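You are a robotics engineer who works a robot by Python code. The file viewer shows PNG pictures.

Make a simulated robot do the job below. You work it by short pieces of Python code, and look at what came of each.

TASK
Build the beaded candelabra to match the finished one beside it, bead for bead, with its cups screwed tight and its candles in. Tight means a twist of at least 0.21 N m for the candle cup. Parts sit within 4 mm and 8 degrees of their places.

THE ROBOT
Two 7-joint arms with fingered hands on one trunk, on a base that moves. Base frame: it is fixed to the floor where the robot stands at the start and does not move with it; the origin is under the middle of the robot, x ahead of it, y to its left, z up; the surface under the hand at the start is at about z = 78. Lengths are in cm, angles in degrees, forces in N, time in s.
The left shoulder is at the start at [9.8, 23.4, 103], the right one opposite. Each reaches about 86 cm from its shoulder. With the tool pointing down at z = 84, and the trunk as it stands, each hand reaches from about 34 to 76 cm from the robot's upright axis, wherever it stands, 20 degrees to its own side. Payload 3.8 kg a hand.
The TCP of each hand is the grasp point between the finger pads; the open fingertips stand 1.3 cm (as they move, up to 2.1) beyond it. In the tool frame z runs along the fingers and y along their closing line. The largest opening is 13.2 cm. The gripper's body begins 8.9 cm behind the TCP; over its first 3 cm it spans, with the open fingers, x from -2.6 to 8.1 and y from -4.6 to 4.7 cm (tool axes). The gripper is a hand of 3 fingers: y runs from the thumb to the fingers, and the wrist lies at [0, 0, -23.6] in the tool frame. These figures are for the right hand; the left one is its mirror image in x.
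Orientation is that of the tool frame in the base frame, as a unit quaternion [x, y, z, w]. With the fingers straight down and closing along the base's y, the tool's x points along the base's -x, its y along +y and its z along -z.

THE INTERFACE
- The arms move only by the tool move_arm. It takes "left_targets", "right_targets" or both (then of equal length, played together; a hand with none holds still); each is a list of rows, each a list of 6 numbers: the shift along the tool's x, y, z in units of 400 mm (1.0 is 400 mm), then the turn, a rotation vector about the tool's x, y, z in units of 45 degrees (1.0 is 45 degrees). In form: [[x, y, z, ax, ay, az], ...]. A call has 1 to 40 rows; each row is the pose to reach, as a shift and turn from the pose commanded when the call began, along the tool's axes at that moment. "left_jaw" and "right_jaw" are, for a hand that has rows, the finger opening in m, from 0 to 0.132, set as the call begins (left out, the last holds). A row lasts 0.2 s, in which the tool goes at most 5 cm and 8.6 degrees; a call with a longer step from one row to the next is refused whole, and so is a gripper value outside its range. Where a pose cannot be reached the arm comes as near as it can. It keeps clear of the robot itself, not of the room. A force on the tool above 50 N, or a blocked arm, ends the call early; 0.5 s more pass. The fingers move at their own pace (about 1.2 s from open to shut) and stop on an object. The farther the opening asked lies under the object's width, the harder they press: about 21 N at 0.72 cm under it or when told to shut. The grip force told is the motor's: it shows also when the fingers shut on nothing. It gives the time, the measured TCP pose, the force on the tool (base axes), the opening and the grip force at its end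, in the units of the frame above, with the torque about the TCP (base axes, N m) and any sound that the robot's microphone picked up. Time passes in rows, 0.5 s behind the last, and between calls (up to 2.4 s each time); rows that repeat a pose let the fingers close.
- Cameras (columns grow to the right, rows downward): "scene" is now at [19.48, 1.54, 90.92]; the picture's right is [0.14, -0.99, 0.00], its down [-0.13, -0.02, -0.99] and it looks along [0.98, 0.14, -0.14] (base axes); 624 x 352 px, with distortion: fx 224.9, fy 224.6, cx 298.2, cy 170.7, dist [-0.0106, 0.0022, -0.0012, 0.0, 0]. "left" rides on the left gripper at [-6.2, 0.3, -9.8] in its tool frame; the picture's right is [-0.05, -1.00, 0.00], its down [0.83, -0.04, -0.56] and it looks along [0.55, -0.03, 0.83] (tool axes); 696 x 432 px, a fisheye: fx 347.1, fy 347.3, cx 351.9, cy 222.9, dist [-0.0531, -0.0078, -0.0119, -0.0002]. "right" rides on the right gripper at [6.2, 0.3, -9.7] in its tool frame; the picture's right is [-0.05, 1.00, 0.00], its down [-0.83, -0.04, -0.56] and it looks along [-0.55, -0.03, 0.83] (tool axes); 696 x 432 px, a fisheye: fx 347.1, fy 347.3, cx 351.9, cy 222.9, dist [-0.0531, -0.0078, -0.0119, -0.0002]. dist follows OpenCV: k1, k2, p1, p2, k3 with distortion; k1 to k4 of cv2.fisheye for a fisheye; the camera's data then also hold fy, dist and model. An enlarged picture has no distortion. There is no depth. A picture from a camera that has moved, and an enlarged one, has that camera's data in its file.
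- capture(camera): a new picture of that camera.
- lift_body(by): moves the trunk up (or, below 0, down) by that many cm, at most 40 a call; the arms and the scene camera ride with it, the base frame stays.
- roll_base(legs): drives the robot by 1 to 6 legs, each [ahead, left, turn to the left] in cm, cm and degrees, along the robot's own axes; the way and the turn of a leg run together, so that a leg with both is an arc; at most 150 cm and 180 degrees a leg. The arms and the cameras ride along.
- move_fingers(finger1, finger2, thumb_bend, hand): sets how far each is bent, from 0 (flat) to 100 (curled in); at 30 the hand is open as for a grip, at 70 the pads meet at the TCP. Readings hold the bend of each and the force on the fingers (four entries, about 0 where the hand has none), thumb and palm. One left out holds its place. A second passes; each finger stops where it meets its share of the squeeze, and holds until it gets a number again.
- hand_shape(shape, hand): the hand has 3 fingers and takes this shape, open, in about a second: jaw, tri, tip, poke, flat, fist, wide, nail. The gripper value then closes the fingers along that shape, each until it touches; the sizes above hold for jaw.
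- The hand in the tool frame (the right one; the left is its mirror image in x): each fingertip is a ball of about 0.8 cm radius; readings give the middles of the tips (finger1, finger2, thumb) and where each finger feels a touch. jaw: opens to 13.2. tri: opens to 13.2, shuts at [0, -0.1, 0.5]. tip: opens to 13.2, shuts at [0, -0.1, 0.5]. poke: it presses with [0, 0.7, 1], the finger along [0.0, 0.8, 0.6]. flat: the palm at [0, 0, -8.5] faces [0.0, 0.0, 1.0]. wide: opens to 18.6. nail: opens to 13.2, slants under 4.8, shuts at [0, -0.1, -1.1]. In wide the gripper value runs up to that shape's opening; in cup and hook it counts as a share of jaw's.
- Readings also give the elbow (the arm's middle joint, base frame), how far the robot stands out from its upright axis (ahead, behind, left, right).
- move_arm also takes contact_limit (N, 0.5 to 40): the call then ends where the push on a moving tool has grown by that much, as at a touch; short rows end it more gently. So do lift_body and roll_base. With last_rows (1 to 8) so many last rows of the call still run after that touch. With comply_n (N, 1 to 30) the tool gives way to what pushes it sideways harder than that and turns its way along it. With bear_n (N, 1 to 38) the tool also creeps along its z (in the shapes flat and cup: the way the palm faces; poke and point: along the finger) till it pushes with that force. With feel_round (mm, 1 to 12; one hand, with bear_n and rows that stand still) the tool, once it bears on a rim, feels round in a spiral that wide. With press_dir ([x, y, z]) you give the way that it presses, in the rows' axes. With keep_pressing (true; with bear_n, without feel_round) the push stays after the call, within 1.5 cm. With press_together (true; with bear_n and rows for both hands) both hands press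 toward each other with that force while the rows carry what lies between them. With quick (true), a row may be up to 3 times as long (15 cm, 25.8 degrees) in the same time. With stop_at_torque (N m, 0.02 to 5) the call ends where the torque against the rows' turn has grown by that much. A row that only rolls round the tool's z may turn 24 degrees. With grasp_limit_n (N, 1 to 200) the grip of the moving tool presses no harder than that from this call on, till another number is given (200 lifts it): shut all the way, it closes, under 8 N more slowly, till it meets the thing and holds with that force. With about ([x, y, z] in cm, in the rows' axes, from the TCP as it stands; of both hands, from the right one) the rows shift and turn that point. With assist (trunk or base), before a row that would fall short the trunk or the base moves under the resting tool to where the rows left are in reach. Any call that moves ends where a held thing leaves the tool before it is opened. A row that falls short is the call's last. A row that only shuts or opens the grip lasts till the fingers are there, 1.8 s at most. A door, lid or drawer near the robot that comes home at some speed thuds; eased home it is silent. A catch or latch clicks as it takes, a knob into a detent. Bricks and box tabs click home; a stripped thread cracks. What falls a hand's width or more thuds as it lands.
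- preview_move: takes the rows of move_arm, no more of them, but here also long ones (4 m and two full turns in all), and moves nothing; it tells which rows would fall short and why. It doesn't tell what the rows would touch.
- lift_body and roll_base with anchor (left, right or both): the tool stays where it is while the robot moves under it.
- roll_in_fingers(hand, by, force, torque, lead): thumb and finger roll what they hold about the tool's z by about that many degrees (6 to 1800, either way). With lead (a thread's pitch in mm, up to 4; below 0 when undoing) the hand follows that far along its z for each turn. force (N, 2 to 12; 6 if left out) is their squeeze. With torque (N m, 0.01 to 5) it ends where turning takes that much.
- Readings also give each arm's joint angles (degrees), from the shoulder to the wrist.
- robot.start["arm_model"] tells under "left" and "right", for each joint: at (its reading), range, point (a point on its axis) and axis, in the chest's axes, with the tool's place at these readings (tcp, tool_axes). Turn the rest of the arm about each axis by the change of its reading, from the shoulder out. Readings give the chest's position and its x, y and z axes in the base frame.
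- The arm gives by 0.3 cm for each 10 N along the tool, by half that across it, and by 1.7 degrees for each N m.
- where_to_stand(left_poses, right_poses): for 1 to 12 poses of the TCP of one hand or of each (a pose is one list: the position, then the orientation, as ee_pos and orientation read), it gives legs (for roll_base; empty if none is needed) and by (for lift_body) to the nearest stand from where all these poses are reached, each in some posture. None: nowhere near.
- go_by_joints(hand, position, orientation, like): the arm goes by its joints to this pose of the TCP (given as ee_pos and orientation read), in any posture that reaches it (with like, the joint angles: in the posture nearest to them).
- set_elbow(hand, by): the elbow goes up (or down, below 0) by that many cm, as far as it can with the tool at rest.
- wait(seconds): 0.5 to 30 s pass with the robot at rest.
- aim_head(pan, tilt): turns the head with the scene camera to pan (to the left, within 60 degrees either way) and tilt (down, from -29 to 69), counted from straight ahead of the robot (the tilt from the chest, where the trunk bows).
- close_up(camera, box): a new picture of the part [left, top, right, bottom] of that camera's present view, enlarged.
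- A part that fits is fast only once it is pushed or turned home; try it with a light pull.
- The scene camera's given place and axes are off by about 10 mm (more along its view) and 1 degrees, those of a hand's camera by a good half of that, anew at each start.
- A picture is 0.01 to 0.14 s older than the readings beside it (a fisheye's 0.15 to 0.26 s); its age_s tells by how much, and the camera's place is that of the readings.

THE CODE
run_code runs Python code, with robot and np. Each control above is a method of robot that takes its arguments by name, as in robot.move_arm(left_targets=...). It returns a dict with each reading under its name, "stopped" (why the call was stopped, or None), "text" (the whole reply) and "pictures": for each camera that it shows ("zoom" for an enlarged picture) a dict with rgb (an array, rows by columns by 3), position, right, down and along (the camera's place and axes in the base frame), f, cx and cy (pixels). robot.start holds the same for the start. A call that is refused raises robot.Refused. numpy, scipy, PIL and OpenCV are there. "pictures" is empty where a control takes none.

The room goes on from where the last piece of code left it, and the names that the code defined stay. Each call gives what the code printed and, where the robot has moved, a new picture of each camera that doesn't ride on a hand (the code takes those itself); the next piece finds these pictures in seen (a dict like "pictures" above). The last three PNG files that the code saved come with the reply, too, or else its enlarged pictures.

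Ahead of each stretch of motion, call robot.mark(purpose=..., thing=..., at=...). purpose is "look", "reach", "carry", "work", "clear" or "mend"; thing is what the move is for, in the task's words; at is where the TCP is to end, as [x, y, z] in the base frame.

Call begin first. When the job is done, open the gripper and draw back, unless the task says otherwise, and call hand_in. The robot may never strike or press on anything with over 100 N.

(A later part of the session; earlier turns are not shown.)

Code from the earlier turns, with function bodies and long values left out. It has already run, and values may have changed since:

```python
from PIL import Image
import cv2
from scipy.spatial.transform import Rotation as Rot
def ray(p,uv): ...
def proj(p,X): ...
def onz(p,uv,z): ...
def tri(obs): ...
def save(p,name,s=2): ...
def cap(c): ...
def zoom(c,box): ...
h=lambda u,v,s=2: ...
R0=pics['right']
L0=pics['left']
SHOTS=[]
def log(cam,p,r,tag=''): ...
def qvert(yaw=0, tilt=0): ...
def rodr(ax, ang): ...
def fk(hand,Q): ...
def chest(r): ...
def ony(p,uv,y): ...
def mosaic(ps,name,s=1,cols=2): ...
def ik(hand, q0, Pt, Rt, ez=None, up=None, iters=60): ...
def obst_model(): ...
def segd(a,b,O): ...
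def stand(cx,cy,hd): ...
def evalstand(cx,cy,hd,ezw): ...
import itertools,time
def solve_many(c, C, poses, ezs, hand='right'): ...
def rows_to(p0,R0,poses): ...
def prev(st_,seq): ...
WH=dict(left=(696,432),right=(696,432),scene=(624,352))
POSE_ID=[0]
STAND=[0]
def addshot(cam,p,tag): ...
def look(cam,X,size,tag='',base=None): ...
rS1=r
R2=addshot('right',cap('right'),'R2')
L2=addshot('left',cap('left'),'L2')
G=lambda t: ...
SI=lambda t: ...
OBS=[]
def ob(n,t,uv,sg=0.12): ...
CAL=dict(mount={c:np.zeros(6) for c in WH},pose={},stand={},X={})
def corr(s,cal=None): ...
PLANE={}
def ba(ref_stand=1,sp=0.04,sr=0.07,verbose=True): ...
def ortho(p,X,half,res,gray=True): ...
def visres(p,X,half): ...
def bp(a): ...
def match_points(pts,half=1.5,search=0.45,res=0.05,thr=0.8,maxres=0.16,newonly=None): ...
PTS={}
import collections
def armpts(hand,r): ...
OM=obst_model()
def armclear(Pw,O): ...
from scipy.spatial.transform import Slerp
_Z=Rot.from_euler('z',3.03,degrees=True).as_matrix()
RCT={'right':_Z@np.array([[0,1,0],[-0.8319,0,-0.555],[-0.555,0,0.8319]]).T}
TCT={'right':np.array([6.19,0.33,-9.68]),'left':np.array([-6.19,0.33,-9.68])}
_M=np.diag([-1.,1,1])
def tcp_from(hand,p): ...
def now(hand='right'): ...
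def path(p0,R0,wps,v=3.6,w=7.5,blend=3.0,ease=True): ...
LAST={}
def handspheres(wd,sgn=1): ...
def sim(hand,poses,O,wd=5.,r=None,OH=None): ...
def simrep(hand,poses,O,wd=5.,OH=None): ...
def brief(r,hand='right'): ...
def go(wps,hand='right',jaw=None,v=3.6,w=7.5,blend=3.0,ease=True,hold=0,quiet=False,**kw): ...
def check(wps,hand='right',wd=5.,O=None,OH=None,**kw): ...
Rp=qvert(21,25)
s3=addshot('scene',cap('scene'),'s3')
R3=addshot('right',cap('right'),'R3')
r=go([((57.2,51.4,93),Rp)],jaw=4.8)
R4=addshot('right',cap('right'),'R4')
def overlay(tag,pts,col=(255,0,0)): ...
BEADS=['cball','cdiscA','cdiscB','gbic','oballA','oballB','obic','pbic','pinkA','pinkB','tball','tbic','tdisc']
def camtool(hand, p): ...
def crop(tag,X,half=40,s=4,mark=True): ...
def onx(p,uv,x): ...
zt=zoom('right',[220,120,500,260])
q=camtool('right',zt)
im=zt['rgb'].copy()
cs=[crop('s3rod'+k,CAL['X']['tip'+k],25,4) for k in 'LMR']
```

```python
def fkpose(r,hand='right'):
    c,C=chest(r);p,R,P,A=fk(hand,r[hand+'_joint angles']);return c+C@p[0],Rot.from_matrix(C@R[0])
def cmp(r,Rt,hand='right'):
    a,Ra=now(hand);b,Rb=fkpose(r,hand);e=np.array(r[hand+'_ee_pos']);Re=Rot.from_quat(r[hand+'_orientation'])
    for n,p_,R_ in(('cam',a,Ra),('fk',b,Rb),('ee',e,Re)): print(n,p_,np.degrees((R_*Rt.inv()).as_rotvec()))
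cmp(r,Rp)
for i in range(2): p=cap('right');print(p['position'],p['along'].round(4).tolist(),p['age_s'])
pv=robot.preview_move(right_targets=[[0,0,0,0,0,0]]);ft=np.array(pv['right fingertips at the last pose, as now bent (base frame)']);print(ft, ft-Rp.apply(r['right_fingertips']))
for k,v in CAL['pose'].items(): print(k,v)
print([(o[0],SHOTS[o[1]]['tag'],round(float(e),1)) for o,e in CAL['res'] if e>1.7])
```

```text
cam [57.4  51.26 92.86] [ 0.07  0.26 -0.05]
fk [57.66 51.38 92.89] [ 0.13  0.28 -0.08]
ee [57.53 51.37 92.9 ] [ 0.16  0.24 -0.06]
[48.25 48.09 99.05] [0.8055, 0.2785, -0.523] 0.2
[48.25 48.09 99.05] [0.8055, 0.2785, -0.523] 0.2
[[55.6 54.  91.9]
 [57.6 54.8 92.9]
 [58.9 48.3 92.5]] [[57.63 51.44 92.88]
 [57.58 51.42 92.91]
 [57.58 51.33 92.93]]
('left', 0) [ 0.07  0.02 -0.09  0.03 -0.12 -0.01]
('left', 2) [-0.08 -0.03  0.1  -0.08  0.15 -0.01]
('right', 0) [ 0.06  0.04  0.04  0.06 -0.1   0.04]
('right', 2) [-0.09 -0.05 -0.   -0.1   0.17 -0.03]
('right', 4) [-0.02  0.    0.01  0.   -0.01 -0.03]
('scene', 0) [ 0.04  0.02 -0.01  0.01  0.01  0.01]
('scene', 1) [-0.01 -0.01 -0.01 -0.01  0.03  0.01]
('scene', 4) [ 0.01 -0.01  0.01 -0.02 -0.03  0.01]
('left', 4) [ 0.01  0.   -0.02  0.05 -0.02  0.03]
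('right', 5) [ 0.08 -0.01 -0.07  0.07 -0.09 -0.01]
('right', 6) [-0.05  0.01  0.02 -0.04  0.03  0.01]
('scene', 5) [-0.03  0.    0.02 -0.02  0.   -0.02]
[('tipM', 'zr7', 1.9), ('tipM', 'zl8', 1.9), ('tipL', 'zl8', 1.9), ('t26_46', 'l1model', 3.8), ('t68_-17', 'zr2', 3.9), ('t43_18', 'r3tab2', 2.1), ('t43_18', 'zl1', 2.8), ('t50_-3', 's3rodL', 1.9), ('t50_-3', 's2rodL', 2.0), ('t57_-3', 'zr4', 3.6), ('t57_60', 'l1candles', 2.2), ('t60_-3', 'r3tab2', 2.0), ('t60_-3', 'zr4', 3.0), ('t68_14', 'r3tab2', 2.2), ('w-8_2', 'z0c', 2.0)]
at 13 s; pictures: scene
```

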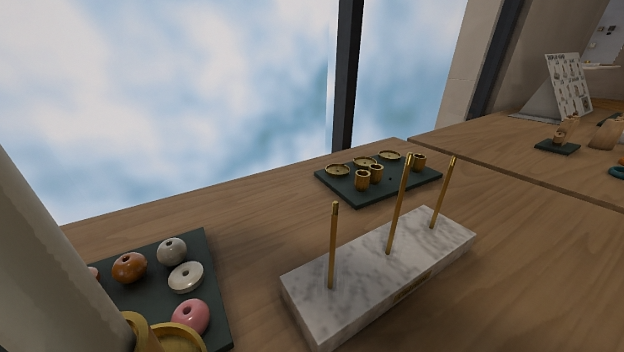

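```python
import inspect
FING=[]
def fing(cam,p,uv,X,sg):
    R=np.stack([p['right'],p['down'],p['along']],1);d=np.linalg.solve(R,ray(p,uv)[0]);FING.append((cam,np.array(X,float),d/np.linalg.norm(d),sg))
for X,uv in zip(r['right_fingertips'],[(517,298),(505,418),(146,373)]): fing('right',zt,uv,X,0.15)
def ba(ref_stand=None,sp=0.08,sr=0.12,verbose=True):
    import scipy.sparse as sps
    from scipy.sparse.linalg import spsolve
    if ref_stand is None: ref_stand=STAND[0]
    seenby=collections.defaultdict(set)
    for o in OBS: seenby[o[0]].add((SHOTS[o[1]]['cam'],SHOTS[o[1]]['pid']))
    names=sorted(n for n in seenby if len(seenby[n])>=2);ni={n:i for i,n in enumerate(names)};obs=[o for o in OBS if o[0] in ni]
    cams=list(WH); pk=sorted({(SHOTS[o[1]]['cam'],SHOTS[o[1]]['pid']) for o in obs}); sk=sorted({SHOTS[o[1]]['stand'] for o in obs}); pl=sorted({PLANE[n] for n in names if n in PLANE})
    ci=np.array([cams.index(SHOTS[o[1]]['cam']) for o in obs]);pi=np.array([pk.index((SHOTS[o[1]]['cam'],SHOTS[o[1]]['pid'])) for o in obs]);si=np.array([sk.index(SHOTS[o[1]]['stand']) for o in obs]);xi=np.array([ni[o[0]] for o in obs]);sg=np.array([o[3] for o in obs])/57.3
    Rg=[];Pg=[];D=[]
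    for o in obs:
        p=SHOTS[o[1]]['p'];R=np.stack([p['right'],p['down'],p['along']],1);u,_,vt=np.linalg.svd(R)
        D.append(np.linalg.solve(R,ray(p,o[2])[0]));Rg.append(u@vt);Pg.append(p['position'])
    Rg,Pg,D=map(np.array,(Rg,Pg,D));D/=np.linalg.norm(D,axis=1,keepdims=True)
    E1=np.cross(D,[0,1.,0]);E1/=np.linalg.norm(E1,axis=1,keepdims=True);E2=np.cross(D,E1)
    X0=np.array([CAL['X'][n] if n in CAL['X'] else tri([(corr(SHOTS[o[1]]),o[2]) for o in obs if o[0]==n])[0] for n in names])
    a=18;b=a+6*len(pk);c_=b+3*len(sk);d_=c_+len(pl)
    x0=np.r_[np.concatenate([CAL['mount'][c] for c in cams]),np.concatenate([CAL['pose'].get(k,np.zeros(6)) for k in pk]),np.concatenate([CAL['stand'].get(k,np.zeros(3)) for k in sk]),[np.mean([X0[ni[n],2] for n in names if PLANE.get(n)==q]) for q in pl],X0.ravel()]
    pri=np.r_[np.concatenate([[.4,.4,.5,.45,.45,.45] if c!='scene' else [.7,.7,1.2,.8,.8,.8] for c in cams]),np.tile([sp]*3+[sr]*3,len(pk)),np.concatenate([[1e-3]*3 if k==ref_stand else [.2,.2,.2] for k in sk])]
    pn=np.array([ni[n] for n in names if n in PLANE],int);pq=np.array([pl.index(PLANE[n]) for n in names if n in PLANE],int)
    def fres(x):
        out=[]
        for cam,X,d,s_ in FING:
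            m=x[6*cams.index(cam):][:6];v=Rot.from_rotvec(-m[3:]/57.3).apply(RCT[cam].T@(X-TCT[cam])-m[:3]);out+=list(np.cross(v,d)/s_)
        return np.array(out)
    def res(x):
        m=x[:a].reshape(3,6)[ci];e=x[a:b].reshape(-1,6)[pi];s=x[b:c_].reshape(-1,3)[si];XX=x[d_:].reshape(-1,3);X=XX[xi]
        c0=np.array([40,20,0.]);X=c0+Rot.from_rotvec(np.c_[0*s[:,:2],-s[:,2]/57.3]).apply(X-c0-np.c_[s[:,:2],0*s[:,2]])
        v=X-(Pg+np.einsum('nij,nj->ni',Rg,m[:,:3])+e[:,:3])
        v=Rot.from_rotvec(-e[:,3:]/57.3).apply(v);v=np.einsum('nji,nj->ni',Rg,v);v=Rot.from_rotvec(-m[:,3:]/57.3).apply(v);v/=np.linalg.norm(v,axis=1,keepdims=True)
        r_=np.c_[(v*E1).sum(1),(v*E2).sum(1)]/sg[:,None]
        n2=(r_**2).sum(1,keepdims=True); r_=r_*np.sqrt(4*np.log1p(n2/4)/np.maximum(n2,1e-12))
        return np.r_[r_.ravel(),x[:c_]/pri,(XX[pn,2]-x[c_:d_][pq])/0.01,fres(x)]
    No=len(obs);x=x0;lam=1e-3;r0=res(x);nf=len(fres(x))
    for it in range(25):
        rows=[];cols=[];vals=[];ar=np.arange(2*No)
        for off,idx,k,cnt in((0,ci,6,3),(a,pi,6,len(pk)),(b,si,3,len(sk)),(d_,xi,3,len(names))):
            for j in range(k):
                dx=np.zeros_like(x);dx[off+j:off+k*cnt:k]=1e-5
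                rows.append(ar);cols.append(np.repeat(off+idx*k+j,2));vals.append((res(x+dx)-r0)[:2*No]/1e-5)
        f0=fres(x)
        for j in range(18):
            dx=np.zeros_like(x);dx[j]=1e-5;rows.append(len(r0)-nf+np.arange(nf));cols.append(np.full(nf,j));vals.append((fres(x+dx)-f0)/1e-5)
        rows+= [2*No+np.arange(c_),2*No+c_+np.arange(len(pn)),2*No+c_+np.arange(len(pn))];cols+=[np.arange(c_),d_+3*pn+2,c_+pq];vals+=[1/pri,np.full(len(pn),100.),np.full(len(pn),-100.)]
        J=sps.csr_matrix((np.concatenate(vals),(np.concatenate(rows),np.concatenate(cols))),shape=(len(r0),len(x)))
        H=(J.T@J).tocsc();g=J.T@r0
        for _ in range(8):
            dx=-spsolve(H+lam*sps.identity(len(x),format='csc'),g);r1_=res(x+dx)
            if r1_@r1_<r0@r0: lam/=3;break
            lam=lam*10+1
        else: break
        done=r0@r0-r1_@r1_<1e-2;x=x+dx;r0=r1_
        if done: break
    for i,c in enumerate(cams): CAL['mount'][c]=x[6*i:6*i+6]
    for i,k in enumerate(pk): CAL['pose'][k]=x[a+6*i:a+6*i+6]
    for i,k in enumerate(sk): CAL['stand'][k]=x[b+3*i:b+3*i+3]
    CAL['plane']=dict(zip(pl,x[c_:d_].round(3).tolist()))
    for n in names: CAL['X'][n]=x[d_+3*ni[n]:d_+3*ni[n]+3]
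    rr=np.hypot(*r0[:2*No].reshape(-1,2).T);CAL['res']=list(zip(obs,rr))
    if verbose:
        I=np.zeros((len(x),18));I[:18]=np.eye(18);sd=np.sqrt(np.diag(spsolve(H,I)[:18])).reshape(3,6)
        print('obs',No,'median',np.median(rr).round(2),'>3:',(rr>3).sum(),CAL['plane'],{k:v.round(2).tolist() for k,v in CAL['stand'].items()})
        for i,c in enumerate(cams): print(c,CAL['mount'][c],'sd',sd[i])
        print('pose rms',np.sqrt((x[a:b].reshape(-1,6)**2).mean(0)))
for k,(x0,y0),uv in zip('LMR',[(328,123),(380,48),(393,82)],[(806-696,103),(1003-896,103),(1203-1096,104)]): ob('tip'+k,'s3rod'+k,(x0+(uv[0]+.5)/4-.5,y0+(uv[1]+.5)/4-.5),0.03)
ba()
for n in BEADS+['tipL','tipM','tipR','matc']: print(n,CAL['X'][n],end='; ')
print(); print(CAL['pose'][('right',6)])
o=check([((57.35,51.2,81.4),Rp)],v=2.5)
```

```text
obs 366 median 0.41 >3: 4 {'table': 77.941, 'work': 81.279} {0: [-0.21, -0.13, 0.02], 1: [-0.08, -0.04, -0.03], 2: [0.0, 0.0, 0.0]}
left [ 0.39 -0.47  0.09 -0.11  0.49 -0.25] sd [0.13 0.17 0.13 0.12 0.12 0.14]
right [-0.01  0.57 -1.    0.07 -0.25  0.16] sd [0.07 0.08 0.14 0.09 0.1  0.12]
scene [-0.07 -0.37  1.23  0.29 -0.54  1.34] sd [0.09 0.16 0.09 0.09 0.14 0.09]
pose rms [0.09 0.04 0.08 0.04 0.07 0.03]
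cball [57.2  25.78 82.52]; cdiscA [50.   33.19 80.56]; cdiscB [52.58 24.96 80.63]; gbic [61.74 50.71 81.74]; oballA [53.82 38.08 82.52]; oballB [57.45 30.78 82.49]; obic [58.82 36.24 81.92]; pbic [54.48 44.67 81.81]; pinkA [57.36 51.27 82.4 ]; pinkB [46.   25.52 82.37]; tball [47.25 47.43 82.36]; tbic [47.89 41.18 81.69]; tdisc [52.57 51.23 80.66]; tipL [40.23 11.34 93.23]; tipM [39.5   1.85 95.85]; tipR [38.79 -7.66 93.22]; matc [42.35 22.51 79.11]; 
[-0.1   0.06  0.08 -0.04  0.03  0.02]
sim rows 7 err 0.00 arm 3.4 hand 6.2 q [ 89.   7. -86.  64.  58. -66. -14.] elbow [ 44.   19.2 111.3]
preview: every row is in reach
at 13 s; pictures: scene
```

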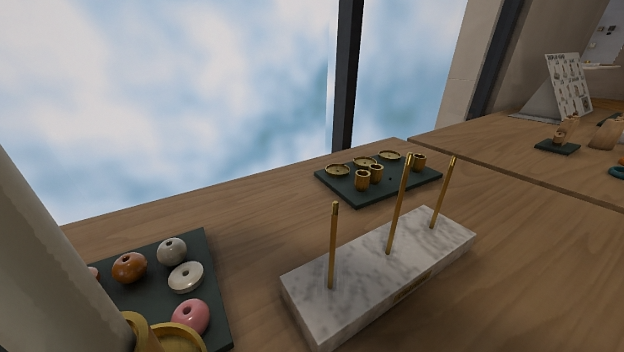

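```python
def now(hand='right'):
    a,Ra=tcp_from(hand,cap(hand));r=LAST['r'];e=np.array(r[hand+'_ee_pos']);Re=Rot.from_quat(r[hand+'_orientation'])
    if np.linalg.norm(a-e)>0.5: return a,Ra
    return (a+e)/2,Rot.from_quat([Ra.as_quat(),Re.as_quat()]).mean()
MAT=79.15;HB=dict(ball=3.35,bic=2.6,disc=1.5);RB=dict(ball=1.93,bic=2.05,disc=2.18)
kind=lambda n:'ball' if('ball' in n or n.startswith('pink')) else('bic' if 'bic' in n else 'disc')
def grasp_pose(n,yaw,tilt):
    R=qvert(yaw,tilt);k=kind(n);X=CAL['X'][n];s,c=np.sin(np.radians(tilt)),np.cos(np.radians(tilt))
    zc=max(MAT+HB[k]/2+(0.08 if k=='ball' else 0),MAT+0.8+0.1+1.2*s)    # height of the tips' middle
    return np.array([X[0],X[1],zc])-R.apply([0.05,0.04,0.5]),R
P,R=grasp_pose('pinkA',21,25);print(P)
r=go([(P,R)],v=2.5)
def handview(tag,name='a.png',extra=None):
    b=addshot('right',cap('right'),tag);z=addshot('right',zoom('right',[255,115,455,275]),tag+'z')
    mosaic([z]+(extra or []),name,cols=1+len(extra or []));return b,z
b,z=handview('g1')
print(r['right_fingertips'])
```

```text
[57.22 51.17 81.38]
t 14.6 stop None pos [57.21, 51.38, 81.39] F [0.7, -0.6, 1.1] T [0.03, 0.04, 0.0] w 4.72 g 0.1 q [88.3, 6.2, -85.2, 63.0, 57.0, -66.7, -15.2] elbow [43.58, 19.2, 110.92] armclear 3.2 chestz 117.84 {'right_touch': [[1.65, 3.06, 1.49], None, None], "right joints allow a turn about the tool's z of": [220.0, -160.0]}
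[[1.21, 3.17, 0.5], [-1.11, 3.15, 0.53], [0.05, -3.3, 0.45]]
at 15 s; pictures: scene, a.png
```

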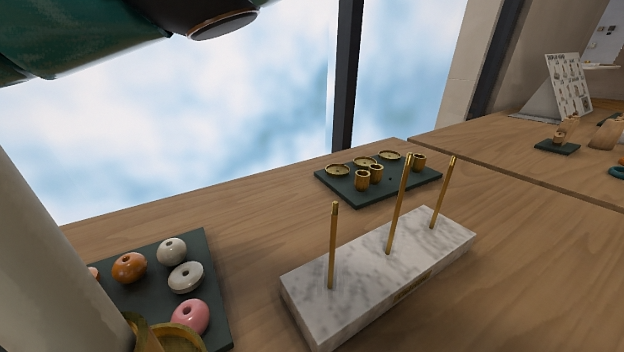

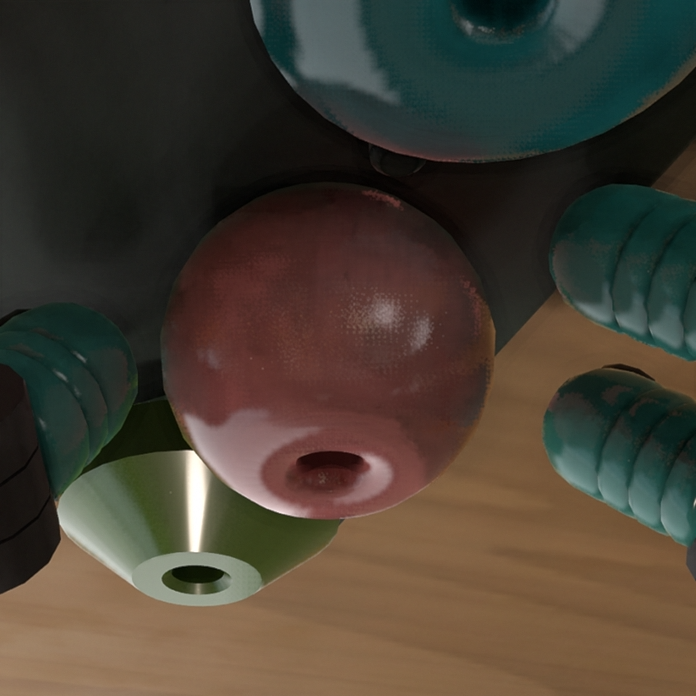

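```python
print(r['right_finger forces']);cmp(r,Rp)
def cone(p,pts):
    D=ray(p,pts);a=np.linalg.lstsq(D,np.ones(len(D)),rcond=None)[0];n=np.linalg.norm(a);return a/n,np.arccos(1/n)
def edge_pts(p,c0,r0,angs,feat,span=0.15):
    # strongest step of feat along rays from c0
    im=cv2.GaussianBlur(feat(p['rgb'].astype(np.float32)),(0,0),1.0);out=[]
    for t in np.radians(angs):
        s=np.arange(r0*(1-span),r0*(1+span),0.25);x=(c0[0]+s*np.cos(t)).astype(np.float32);y=(c0[1]+s*np.sin(t)).astype(np.float32)
        v=cv2.remap(im,x[None],y[None],cv2.INTER_LINEAR)[0];g=-np.gradient(cv2.GaussianBlur(v[None],(0,0),2)[0]);i=g.argmax();out.append((x[i],y[i]))
    return np.array(out)
red=lambda a:(a[...,0]-a[...,1])
pB=corr(SHOTS[SI('r2trayB')]);e=edge_pts(pB,(253,118),84,np.arange(0,360,15),red);d,al=cone(pB,e)
Xc=CAL['X']['pinkB']-[0,0,1.65];print('R',np.linalg.norm(Xc-pB['position'])*np.sin(al))
q=camtool('right',z);e=edge_pts(q,(328,350),167,np.arange(150,390,10),red,0.08);d,al=cone(q,e)
print('fit',np.degrees(np.arccos(ray(q,e)@d)).round(1))
for R_ in(1.85,1.9,1.95): print(R_,q['position']+d*R_/np.sin(al))
```

```text
[2.0, 0.0, 0.0, 0.0, 0.1, 0.1]
cam [57.16 51.34 81.42] [-0.17 -0.1  -0.12]
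fk [57.41 51.37 81.43] [-0.23 -0.18 -0.1 ]
ee [57.21 51.38 81.39] [-0.13 -0.04 -0.14]
R 1.8808554685308958
fit [8.4 8.4 8.2 8.1 8.4 8.3 8.4 8.3 8.4 8.4 8.3 8.2 8.2 8.2 8.3 8.3 8.2 8.3 8.4 8.1 8.5 8.4 8.5 7.9]
1.85 [ 0.13 -0.16  0.41]
1.9 [-0.04 -0.17  0.71]
1.95 [-0.2  -0.18  1.02]
at 15 s; pictures: none, as the robot has not moved
```

```python
def nudge(dw=(0,0,0),dt=(0,0,0),hand='right',n=1,**kw):
    p0,R0_=now(hand);d=(R0_.inv().apply(dw)+np.array(dt))/40
    r=robot.move_arm(**{hand+'_targets':[[float(x) for x in d*(i+1)/n]+[0,0,0] for i in range(n)]},**kw);POSE_ID[0]+=1;brief(r,hand);return r
def grip(jaw,limit=None,hand='right'):
    kw={} if limit is None else dict(grasp_limit_n=limit)
    r=robot.move_arm(**{hand+'_targets':[[0]*6],hand+'_jaw':jaw/100},**kw);POSE_ID[0]+=1;brief(r,hand);print('tips',r[hand+'_fingertips'],'ff',r[hand+'_finger forces']);return r
r=nudge((0,0,0.08),(-0.05,-0.24,0))
r=grip(0,8)
b,z=handview('g1c')
q=camtool('right',z);e=edge_pts(q,(345,350),167,np.arange(200,350,10),red,0.1);d,al=cone(q,e);print(q['position']+d*1.9/np.sin(al))
```

```text
t 15.3 stop None pos [57.33, 51.04, 81.4] F [-0.2, 0.1, 0.6] T [-0.01, 0.01, -0.02] w 4.74 g 0.1 q [88.2, 6.9, -85.1, 63.8, 57.0, -66.8, -15.1] elbow [44.04, 19.12, 110.84] armclear 3.4 chestz 117.83 {"right joints allow a turn about the tool's z of": [220.0, -160.0]}
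t 16.6 stop None pos [57.34, 51.07, 81.41] F [-0.3, 0.0, 0.0] T [-0.02, 0.03, 0.0] w 2.95 g 6.0 q [88.3, 6.8, -85.1, 63.7, 57.0, -66.8, -15.2] elbow [43.87, 19.33, 111.15] armclear 3.4 chestz 117.83 {'left_mean force': [0.07, 0.13, -0.14], 'right_mean force': [0.13, 0.17, 0.08], 'right_touch': [[0.9, 1.82, 0.62], [-0.67, 1.75, 0.47], [0.02, -1.74, 0.53]], "right joints allow a turn about the tool's z of": [220.0, -160.0]}
tips [[1.15, 2.36, 0.63], [-1.24, 2.17, 0.52], [-0.02, -2.42, 0.51]] ff [3.3, 1.6, 0.0, 0.1, 5.2, 0.0]
[-0.06  0.01  0.87]
at 17 s; pictures: scene, a.png
```

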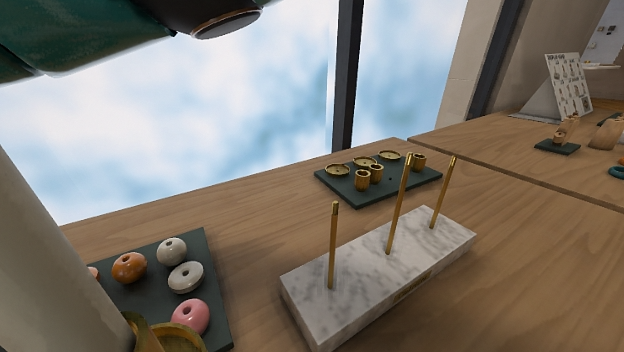

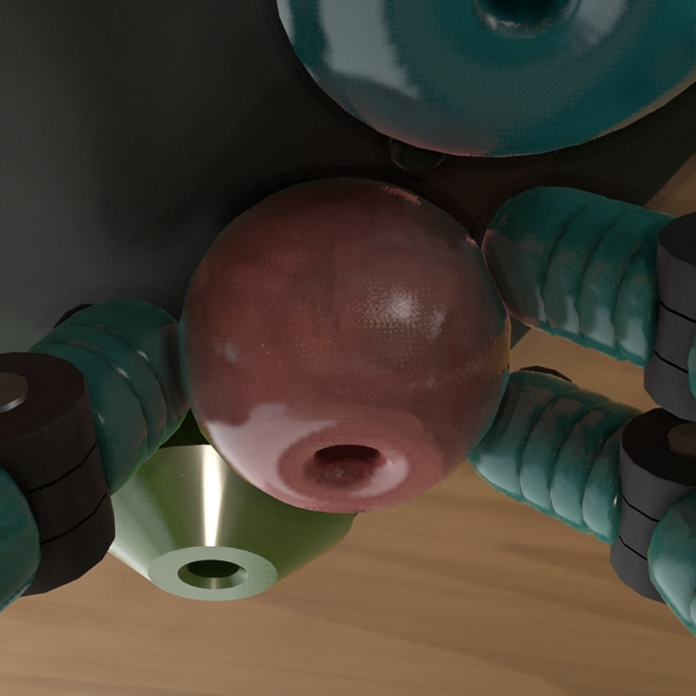

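```python
fing('right',z,proj(q,q['position']+d*12)[0],(0.17,0.1,0.56),0.06)
def handspheres(wd,sgn=1):
    y=wd/2+0.8;S=[(0,0,-11.3,2.8),(0,1.9,-11.3,2.8),(0,-1.9,-11.3,2.8),(0,0,-9.6,1.1),(1.5,0,-9.7,1.1),(-1.5,0,-9.7,1.1),(6.5,.3,-10.6,2.0),(4.2,0,-11,1.5),(-3.9,0,-12.8,1.4),(-3.9,0,-14.3,1.4)]+[(0,0,z,3.3) for z in(-15,-17,-19,-21)]+[(0,0,-23.6,4.3)]
    for x,s,e in((1.2,1,0),(-1.2,1,0),(0,-1,.4)):
        S+=[(x,s*y,.6,.85),(x,s*(y+.45),-.7,.8),(x,s*(y+1.0),-2.1,1.15),(x,s*(y+1.5+e/2),-3.5,.9),(x,s*(y*.7+3.0+e),-4.9,1.2),(x,s*(y*.35+3.3),-6.7,1.1),(x,s*3.3,-8.5,1.1)]
    S=np.array(S,float);S[:,0]*=sgn;return S
STACK=dict(L=[],M=[],R=[]);BASEZ=81.4
def top(k): return BASEZ+sum(HB[kind(n)] for n in STACK[k] if n in BEADS)
def obst_work(skip=None):
    O=[]
    for k in 'LMR':
        x,y,zt=CAL['X']['tip'+k]
        if k!=skip: O+=[(x,y,z,0.3) for z in np.arange(zt-0.2,BASEZ,-0.5)]
        z=BASEZ
        for n in STACK[k]:
            if n in BEADS:
                hh=HB[kind(n)]
                if k!=skip:
                    if kind(n)=='ball': O.append((x,y,z+hh/2,1.9))
                    else: O+=[(x+1.5*np.cos(t),y+1.5*np.sin(t),z+hh/2,0.75) for t in np.arange(0,6.28,.5)]
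                z+=hh
    return np.array(O)
def rod_only(k):
    x,y,zt=CAL['X']['tip'+k];return np.array([(x,y,z,0.3) for z in np.arange(zt-0.2,BASEZ,-0.3)])
def handclear(p,R,O,wd=3.2):
    S=handspheres(wd);W=p+R.apply(S[:,:3]);return (np.linalg.norm(W[:,None]-O[None,:,:3],axis=2)-S[:,3:]-O[None,:,3]).min()
off=np.array([0.17,0.1,0.56]);tM=CAL['X']['tipM']
for yw in(112,118,124,130):
    R=qvert(yw,25);Pz=lambda zc:np.array([tM[0],tM[1],zc])-R.apply(off)
    print(yw,'neigh',[round(handclear(Pz(zc),R,obst_work('M'),4.5),1) for zc in(83.1,84,85,87)],'own',[round(handclear(Pz(zc),R,rod_only('M')),1) for zc in(83.1,84,85,87)])
    o=check([((57.3,51.1,88),Rp),((52,22,98.5),qvert(80,25)),(Pz(99.3),R),(Pz(83.5),R)],OH=np.r_[OM,obst_work('M')],wd=3)
```

```text
112 neigh [np.float64(1.4), np.float64(1.7), np.float64(2.1), np.float64(2.4)] own [np.float64(0.6), np.float64(1.2), np.float64(1.3), np.float64(1.3)]
sim rows 24 err 0.00 arm 3.6 hand 1.5 q [  60.  103.  -87.  127.  110.  -42. -169.] elbow [ 27.8 -24.7 124.3]
preview: every row is in reach
118 neigh [np.float64(1.6), np.float64(1.8), np.float64(2.3), np.float64(2.7)] own [np.float64(0.6), np.float64(1.2), np.float64(1.3), np.float64(1.3)]
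sim rows 24 err 0.33 arm 3.6 hand 1.7 q [  36.  100.  -59.  126.  109.  -50. -172.] elbow [ 27.3 -25.3 121.9]
preview: every row is in reach
124 neigh [np.float64(1.9), np.float64(2.1), np.float64(2.4), np.float64(2.4)] own [np.float64(0.6), np.float64(1.2), np.float64(1.3), np.float64(1.3)]
sim rows 24 err 1.11 arm 3.6 hand 1.9 q [   8.   85.  -19.  123.  100.  -70. -172.] elbow [ 24.5 -26.4 113.6]
preview: every row is in reach
130 neigh [np.float64(2.2), np.float64(2.3), np.float64(2.3), np.float64(2.3)] own [np.float64(0.6), np.float64(1.2), np.float64(1.3), np.float64(1.3)]
sim rows 24 err 1.47 arm 3.6 hand 2.3 q [   4.   72.   -7.  122.   93.  -88. -172.] elbow [ 22.6 -25.3 106.7]
preview: right hand would fall short: row 23, 24 (row 23: joint 7 at its end (1 is at the shoulder); short by 1.7 cm and 1.0 degrees; another posture of the arm reaches the last pose; with assist the robot looks for a place from which the rows are in reach)
at 17 s; pictures: scene
```

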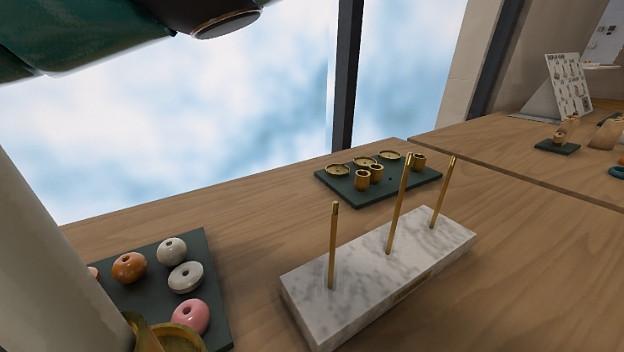

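```python
R=qvert(114,25);Pz=lambda zc:np.array([tM[0],tM[1],zc])-R.apply(off)
robot.mark(purpose='carry',thing='pink ball bead onto the middle rod',at=[float(x) for x in Pz(83.3)])
p0,_=now()
r=go([(p0+[0,0,6],Rp,2.2),((52,22,98),qvert(80,25)),(Pz(100.3),R),(Pz(98.8),R,1.5)])
print(r['right_fingertips'])
def both(tag,k,name='a.png'):
    b=addshot('right',cap('right'),tag);z=addshot('right',zoom('right',[265,85,445,265]),tag+'z')
    s=addshot('scene',cap('scene'),tag+'s');zs=look('scene',CAL['X']['tip'+k]+[0,0,1.5],9,tag+'sz',s)
    a=overlay(tag+'z',[CAL['X']['tip'+k]]);b_=overlay(tag+'sz',[CAL['X']['tip'+k]])
    b_=cv2.resize(b_[:,137:487],(696,696),interpolation=cv2.INTER_CUBIC)
    mosaic([a,b_],name);return z,zs
z,zs=both('h1','M')
```

```text
t 21.3 stop None pos [39.7, 1.77, 99.31] F [-0.1, -0.2, -0.8] T [0.01, 0.02, 0.0] w 2.82 g 7.8 q [72.9, 116.9, -73.5, 132.0, 127.9, -64.3, -169.9] elbow [21.74, -24.89, 129.88] armclear 24.1 chestz 117.81 {'right_touch': [[0.92, 1.76, 0.58], [-0.65, 1.72, 0.4], [0.09, -1.69, 0.5]], "right joints allow a turn about the tool's z of": [340.0, 0.0]}
[[1.2, 2.31, 0.63], [-1.24, 2.07, 0.55], [-0.02, -2.42, 0.51]]
at 21 s; pictures: scene, a.png
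```

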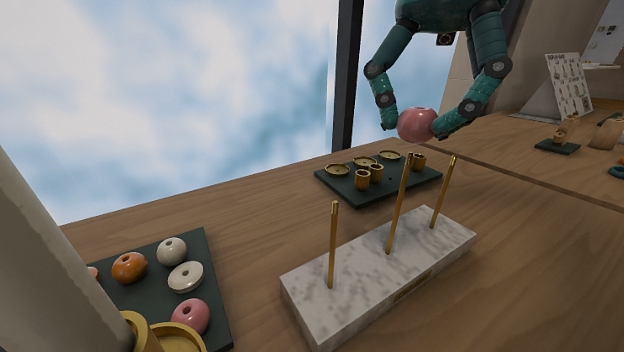

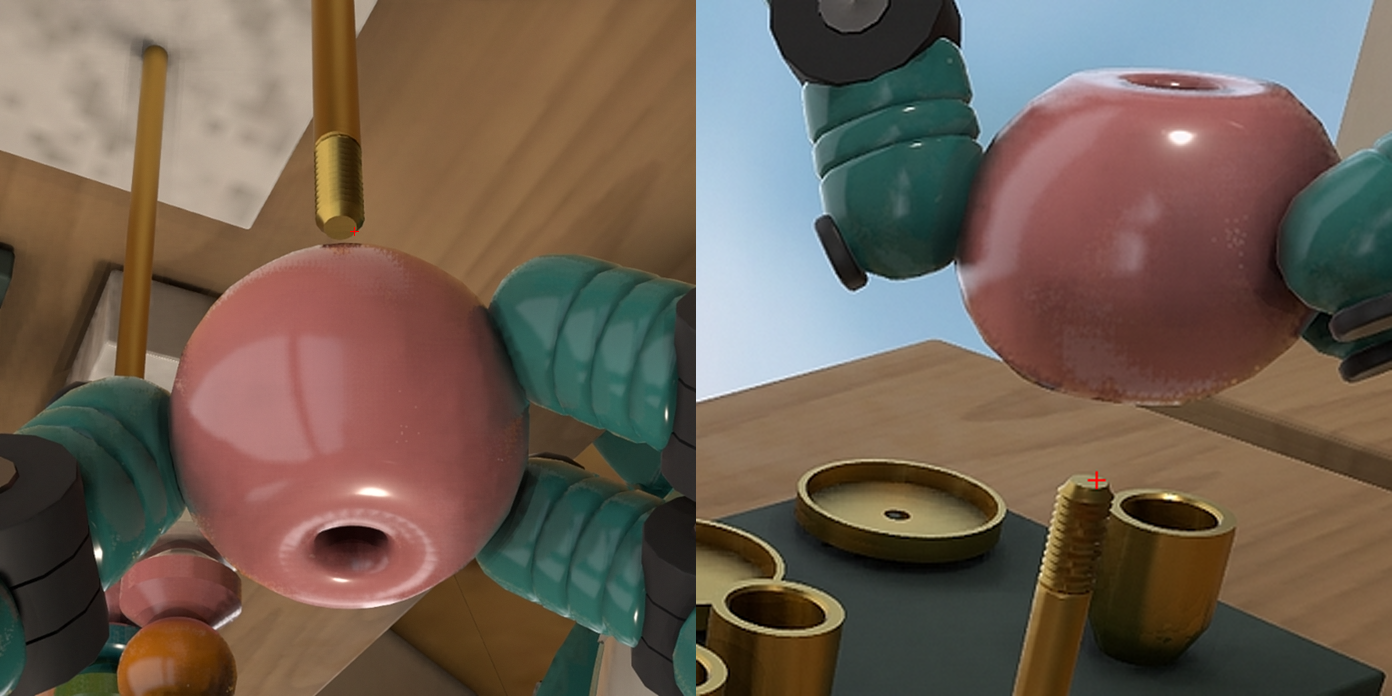

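```python
def sc(u,v): return ((u-696+.5)*350/696-.5+137,(v+.5)*350/696-.5)   # mosaic pixel -> scene zoom pixel
def anchored(tag,k,uvh,uvs):
    T=CAL['X']['tip'+k];out=[]
    for t,uv in((tag+'z',uvh),(tag+'sz',uvs)):
        p=corr(SHOTS[SI(t)])
        if uv is not None:
            d=ray(p,uv)[0];v=T-p['position'];p['position']=p['position']+(v-(v@d)*d)
        out.append(p)
    return out
ph,ps=anchored('h1','M',(340,227),sc(1090,481))
e1=edge_pts(ph,(350,423),180,list(range(190,250,6))+list(range(285,315,6))+list(range(100,150,8)),red,0.07);d1,a1=cone(ph,e1)
c0=sc(1150,240);e2=edge_pts(ps,c0,92,list(range(125,170,6))+list(range(210,236,5))+list(range(30,70,6))+list(range(312,335,5)),red,0.14);d2,a2=cone(ps,e2)
print(np.degrees(np.arccos(ray(ph,e1)@d1)-a1).round(2),np.degrees(np.arccos(ray(ps,e2)@d2)-a2).round(2))
u1=proj(ph,ph['position']+d1*10)[0];u2=proj(ps,ps['position']+d2*10)[0]
B,e=tri([(ph,u1),(ps,u2)]);print('centre',B-tM,e,'R',np.linalg.norm(B-ph['position'])*np.sin(a1),np.linalg.norm(B-ps['position'])*np.sin(a2))
H,e=tri([(ph,(351,549)),(ps,sc(1181,82))]);print('hole',H-tM,e)
p0,R0_=now();print('by touch',p0+R0_.apply([0.17,0.08,0.52])-tM)
PROF=dict(ball=[(0.38,1.67),(0.85,1.67),(1.5,1.12),(1.87,0),(1.5,-1.12),(0.85,-1.67)],bic=[(0.45,1.3),(0.9,1.3),(2.05,.45),(2.05,-.45),(0.9,-1.3)],disc=[(0.38,.75),(2.18,.47),(2.18,-.47)])
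def draw(p,C,k,ax=(0,0,1),prof=None,col=(0,255,0)):
    im=p['rgb'].copy();ax=np.array(ax,float)/np.linalg.norm(ax);a=np.cross(ax,[1,0,0]);a/=np.linalg.norm(a);b=np.cross(ax,a);t=np.linspace(0,2*np.pi,48)[:,None]
    for r_,z_ in prof or PROF[k]:
        for u in proj(p,C+z_*ax+r_*(a*np.cos(t)+b*np.sin(t))):
            x,y=np.round(u).astype(int)
            if 0<=x<im.shape[1] and 0<=y<im.shape[0]: im[y,x]=col;im[max(y-1,0),x]=col if im.shape[0]>400 else im[max(y-1,0),x]
    return im
def show2(ph,ps,C,k,ax=(0,0,1),name='a.png',prof=None):
    mosaic([draw(ph,C,k,ax,prof),cv2.resize(draw(ps,C,k,ax,prof)[:,137:487],(696,696),interpolation=cv2.INTER_CUBIC)],name)
show2(ph,ps,B,'ball')
```

```text
[-0.01  0.01  0.08  0.09  0.07  0.1  -0.1  -0.08 -0.22 -0.04  0.05  0.02  0.01  0.02  0.03 -0.   -0.02 -0.06 -0.01  0.    0.    0.05] [-0.14 -0.09 -0.02  0.01  0.07  0.04  0.06  0.02 -0.01  0.01 -0.02 -0.02  0.02 -0.   -0.07  0.06  0.01  0.02  0.05  0.03  0.    0.01 -0.01  0.
 -0.   -0.02]
centre [-0.02  0.03  2.89] [array([-1.7,  0.3]), array([0.9, 0.2])] R 1.8764196592040243 1.8589863322065945
hole [ 0.06 -0.14  4.46] [array([-0.4,  0.1]), array([0.2, 0. ])]
by touch [0.11 0.01 2.85]
at 21 s; pictures: a.png
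```

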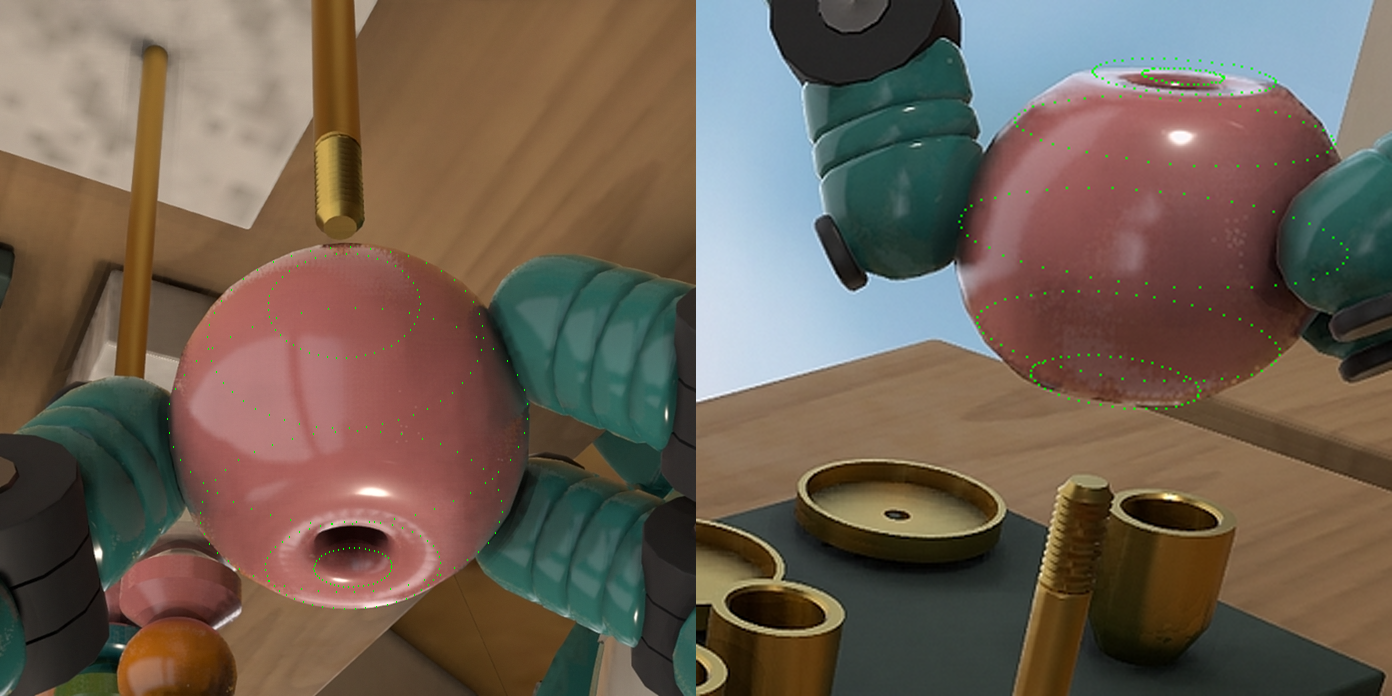

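```python
ob('tipM','h1z',(340,227),0.08);ob('tipM','h1sz',sc(1090,481),0.04)
HB['ball']=3.27;RB['ball']=1.87;PROF['ball']=[(0.5,1.63),(0.85,1.63),(1.5,1.12),(1.87,0),(1.5,-1.12),(0.85,-1.63)]
def down(dz,dxy=(0,0),step=0.5,lim=4,hand='right',lead=None,**kw):
    p0,R0_=now(hand);n=int(np.ceil(abs(dz)/step));n=min(n,40)
    fr=lambda i:min(1,(i+1)/n*dz/(lead or 0.8))
    poses=[(p0+[dxy[0]*fr(i),dxy[1]*fr(i),-dz*(i+1)/n],R0_) for i in range(n)]
    if lim: kw['contact_limit']=lim
    r=robot.move_arm(**{hand+'_targets':rows_to(p0,R0_,poses)},**kw);POSE_ID[0]+=1;brief(r,hand);print('   went',np.array(r[hand+'_ee_pos'])-p0,'ff',r[hand+'_finger forces']);return r
r=down(5.0,(0.02,-0.02))
z,zs=both('h1b','M')
```

```text
t 23.1 stop stopped in row 7 (right hand): the force on the tool changed by as much as was asked; the commanded pose now lies on the row's line, as far along as the tool got pos [39.81, 1.92, 96.81] F [-1.5, 0.7, -0.9] T [0.02, 0.04, 0.01] w 2.8 g 8.0 q [70.2, 115.1, -75.3, 132.1, 125.1, -60.6, -170.3] elbow [22.27, -24.97, 129.19] armclear 24.1 chestz 117.81 {'right_touch': [[0.92, 1.75, 0.58], [-0.68, 1.65, 0.43], [-0.07, -1.62, 0.52]], "right joints allow a turn about the tool's z of": [340.0, 0.0], 'stopped in row 7 (right hand)': "the force on the tool changed by as much as was asked; the commanded pose now lies on the row's line, as far along as the tool got"}
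   went [ 0.1   0.09 -2.43] ff [4.5, 3.7, 0.0, 0.0, 7.2, 0.0]
at 23 s; pictures: scene, a.png
```

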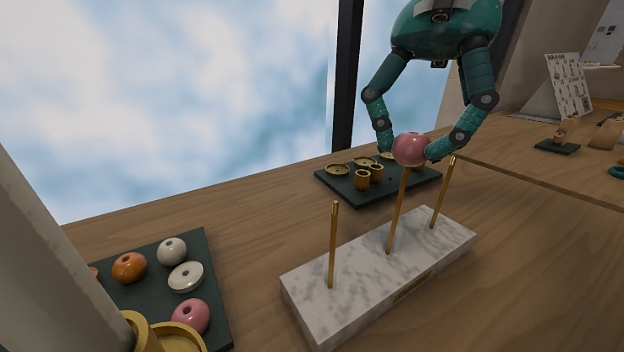

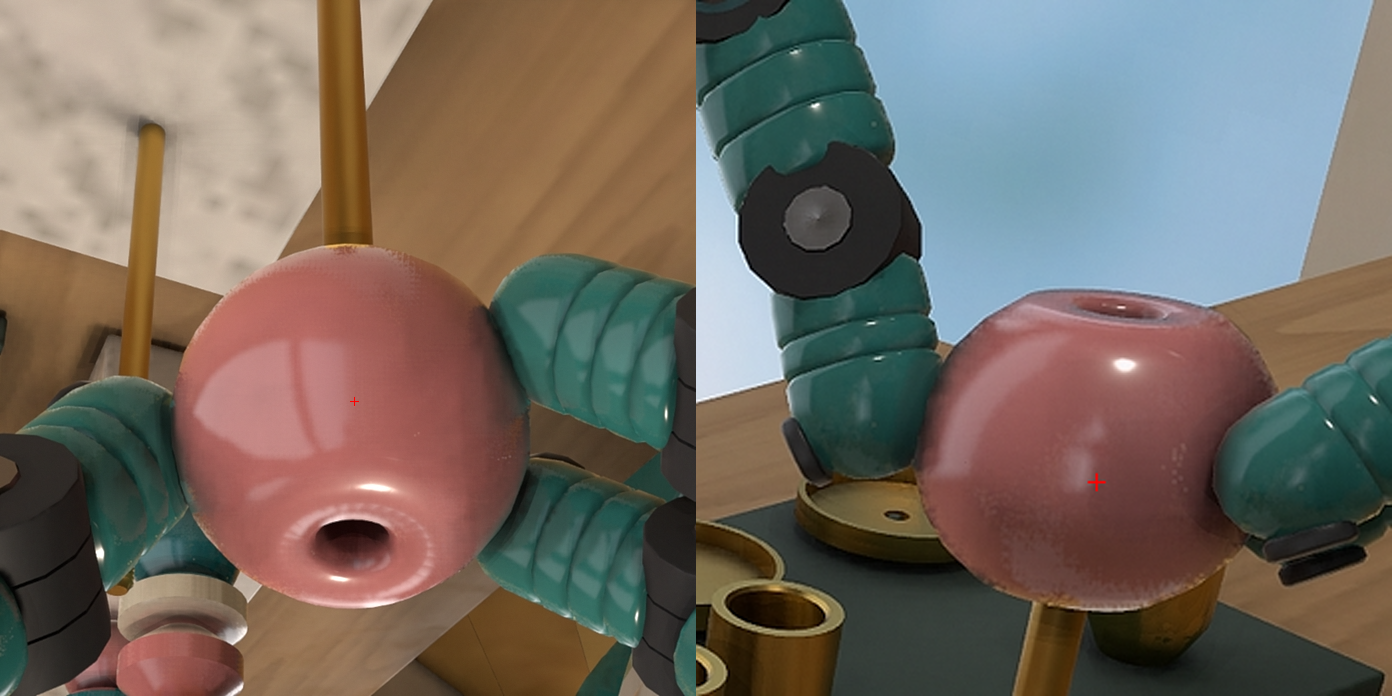

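```python
r=down(7.0,(-0.05,0.02),lim=6,comply_n=2)
z,zs=both('h1c','M')
```

```text
t 26.4 stop None pos [39.67, 1.99, 90.01] F [-1.1, 2.0, 1.7] T [0.01, 0.02, 0.0] w 2.8 g 8.1 q [63.0, 108.6, -80.1, 130.4, 116.7, -50.9, -170.6] elbow [25.36, -24.86, 126.83] armclear 24.2 chestz 117.81 {'right_touch': [[0.87, 1.83, 0.59], [-0.78, 1.63, 0.43], [0.0, -1.73, 0.46]], "right joints allow a turn about the tool's z of": [340.0, 0.0]}
   went [-0.1   0.17 -6.79] ff [5.4, 4.2, 0.0, 0.0, 7.3, 0.0]
at 26 s; pictures: scene, a.png
```

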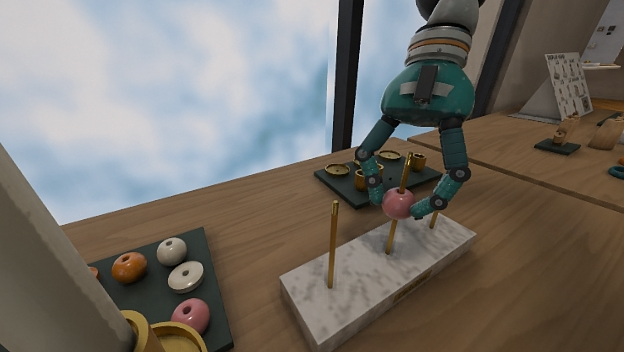

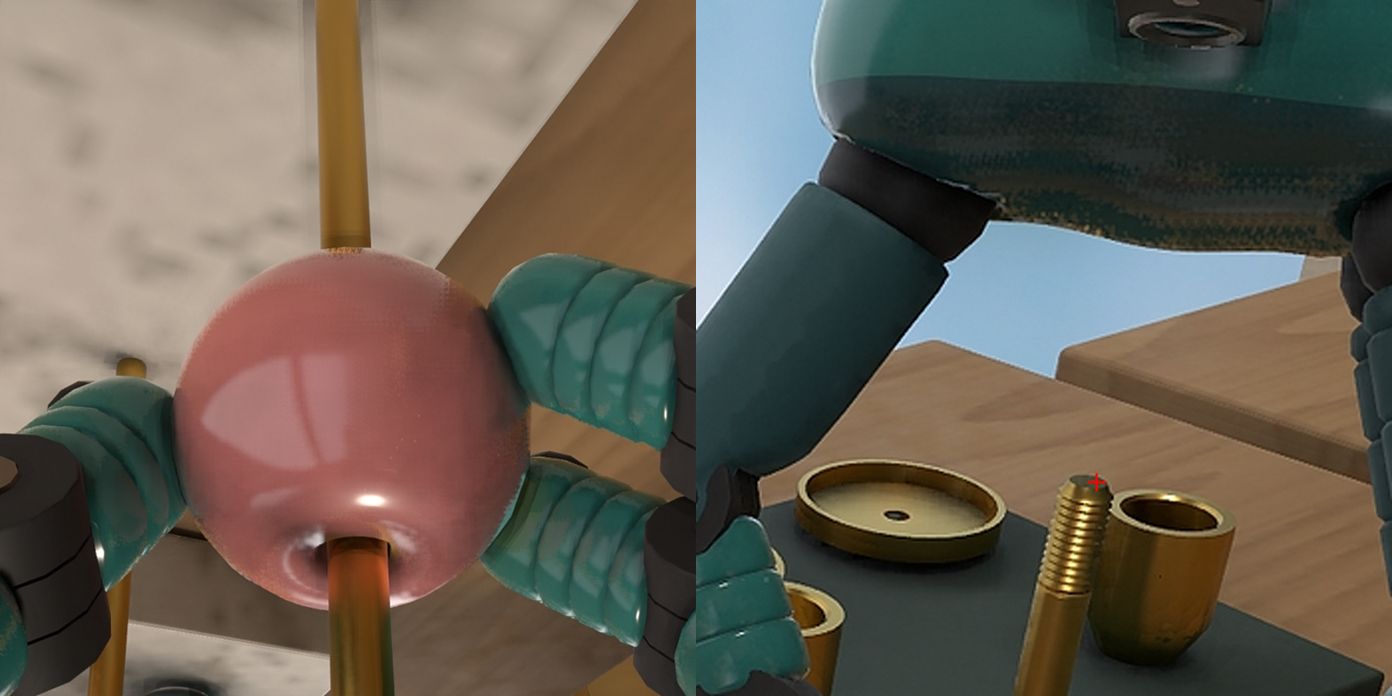

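```python
r=down(6.35,(-0.04,0.08),lim=5,comply_n=2)
b=addshot('right',cap('right'),'h1d');s=cap('scene');zs=look('scene',(39.5,1.5,89),24,'h1ds',s)
mosaic([b,zs],'a.png')
```

```text
t 29.5 stop None pos [39.65, 1.85, 83.55] F [-0.8, 1.9, -0.3] T [0.0, 0.02, -0.01] w 2.81 g 8.1 q [56.8, 101.1, -83.4, 126.2, 109.4, -43.6, -170.2] elbow [28.05, -24.49, 123.62] armclear 24.3 chestz 117.81 {'right_touch': [[0.91, 1.8, 0.56], [-0.82, 1.68, 0.4], [0.07, -1.62, 0.48]], "right joints allow a turn about the tool's z of": [340.0, 0.0]}
   went [-0.02 -0.04 -6.42] ff [5.4, 4.0, 0.0, 0.0, 7.5, 0.1]
at 29 s; pictures: scene, a.png
```

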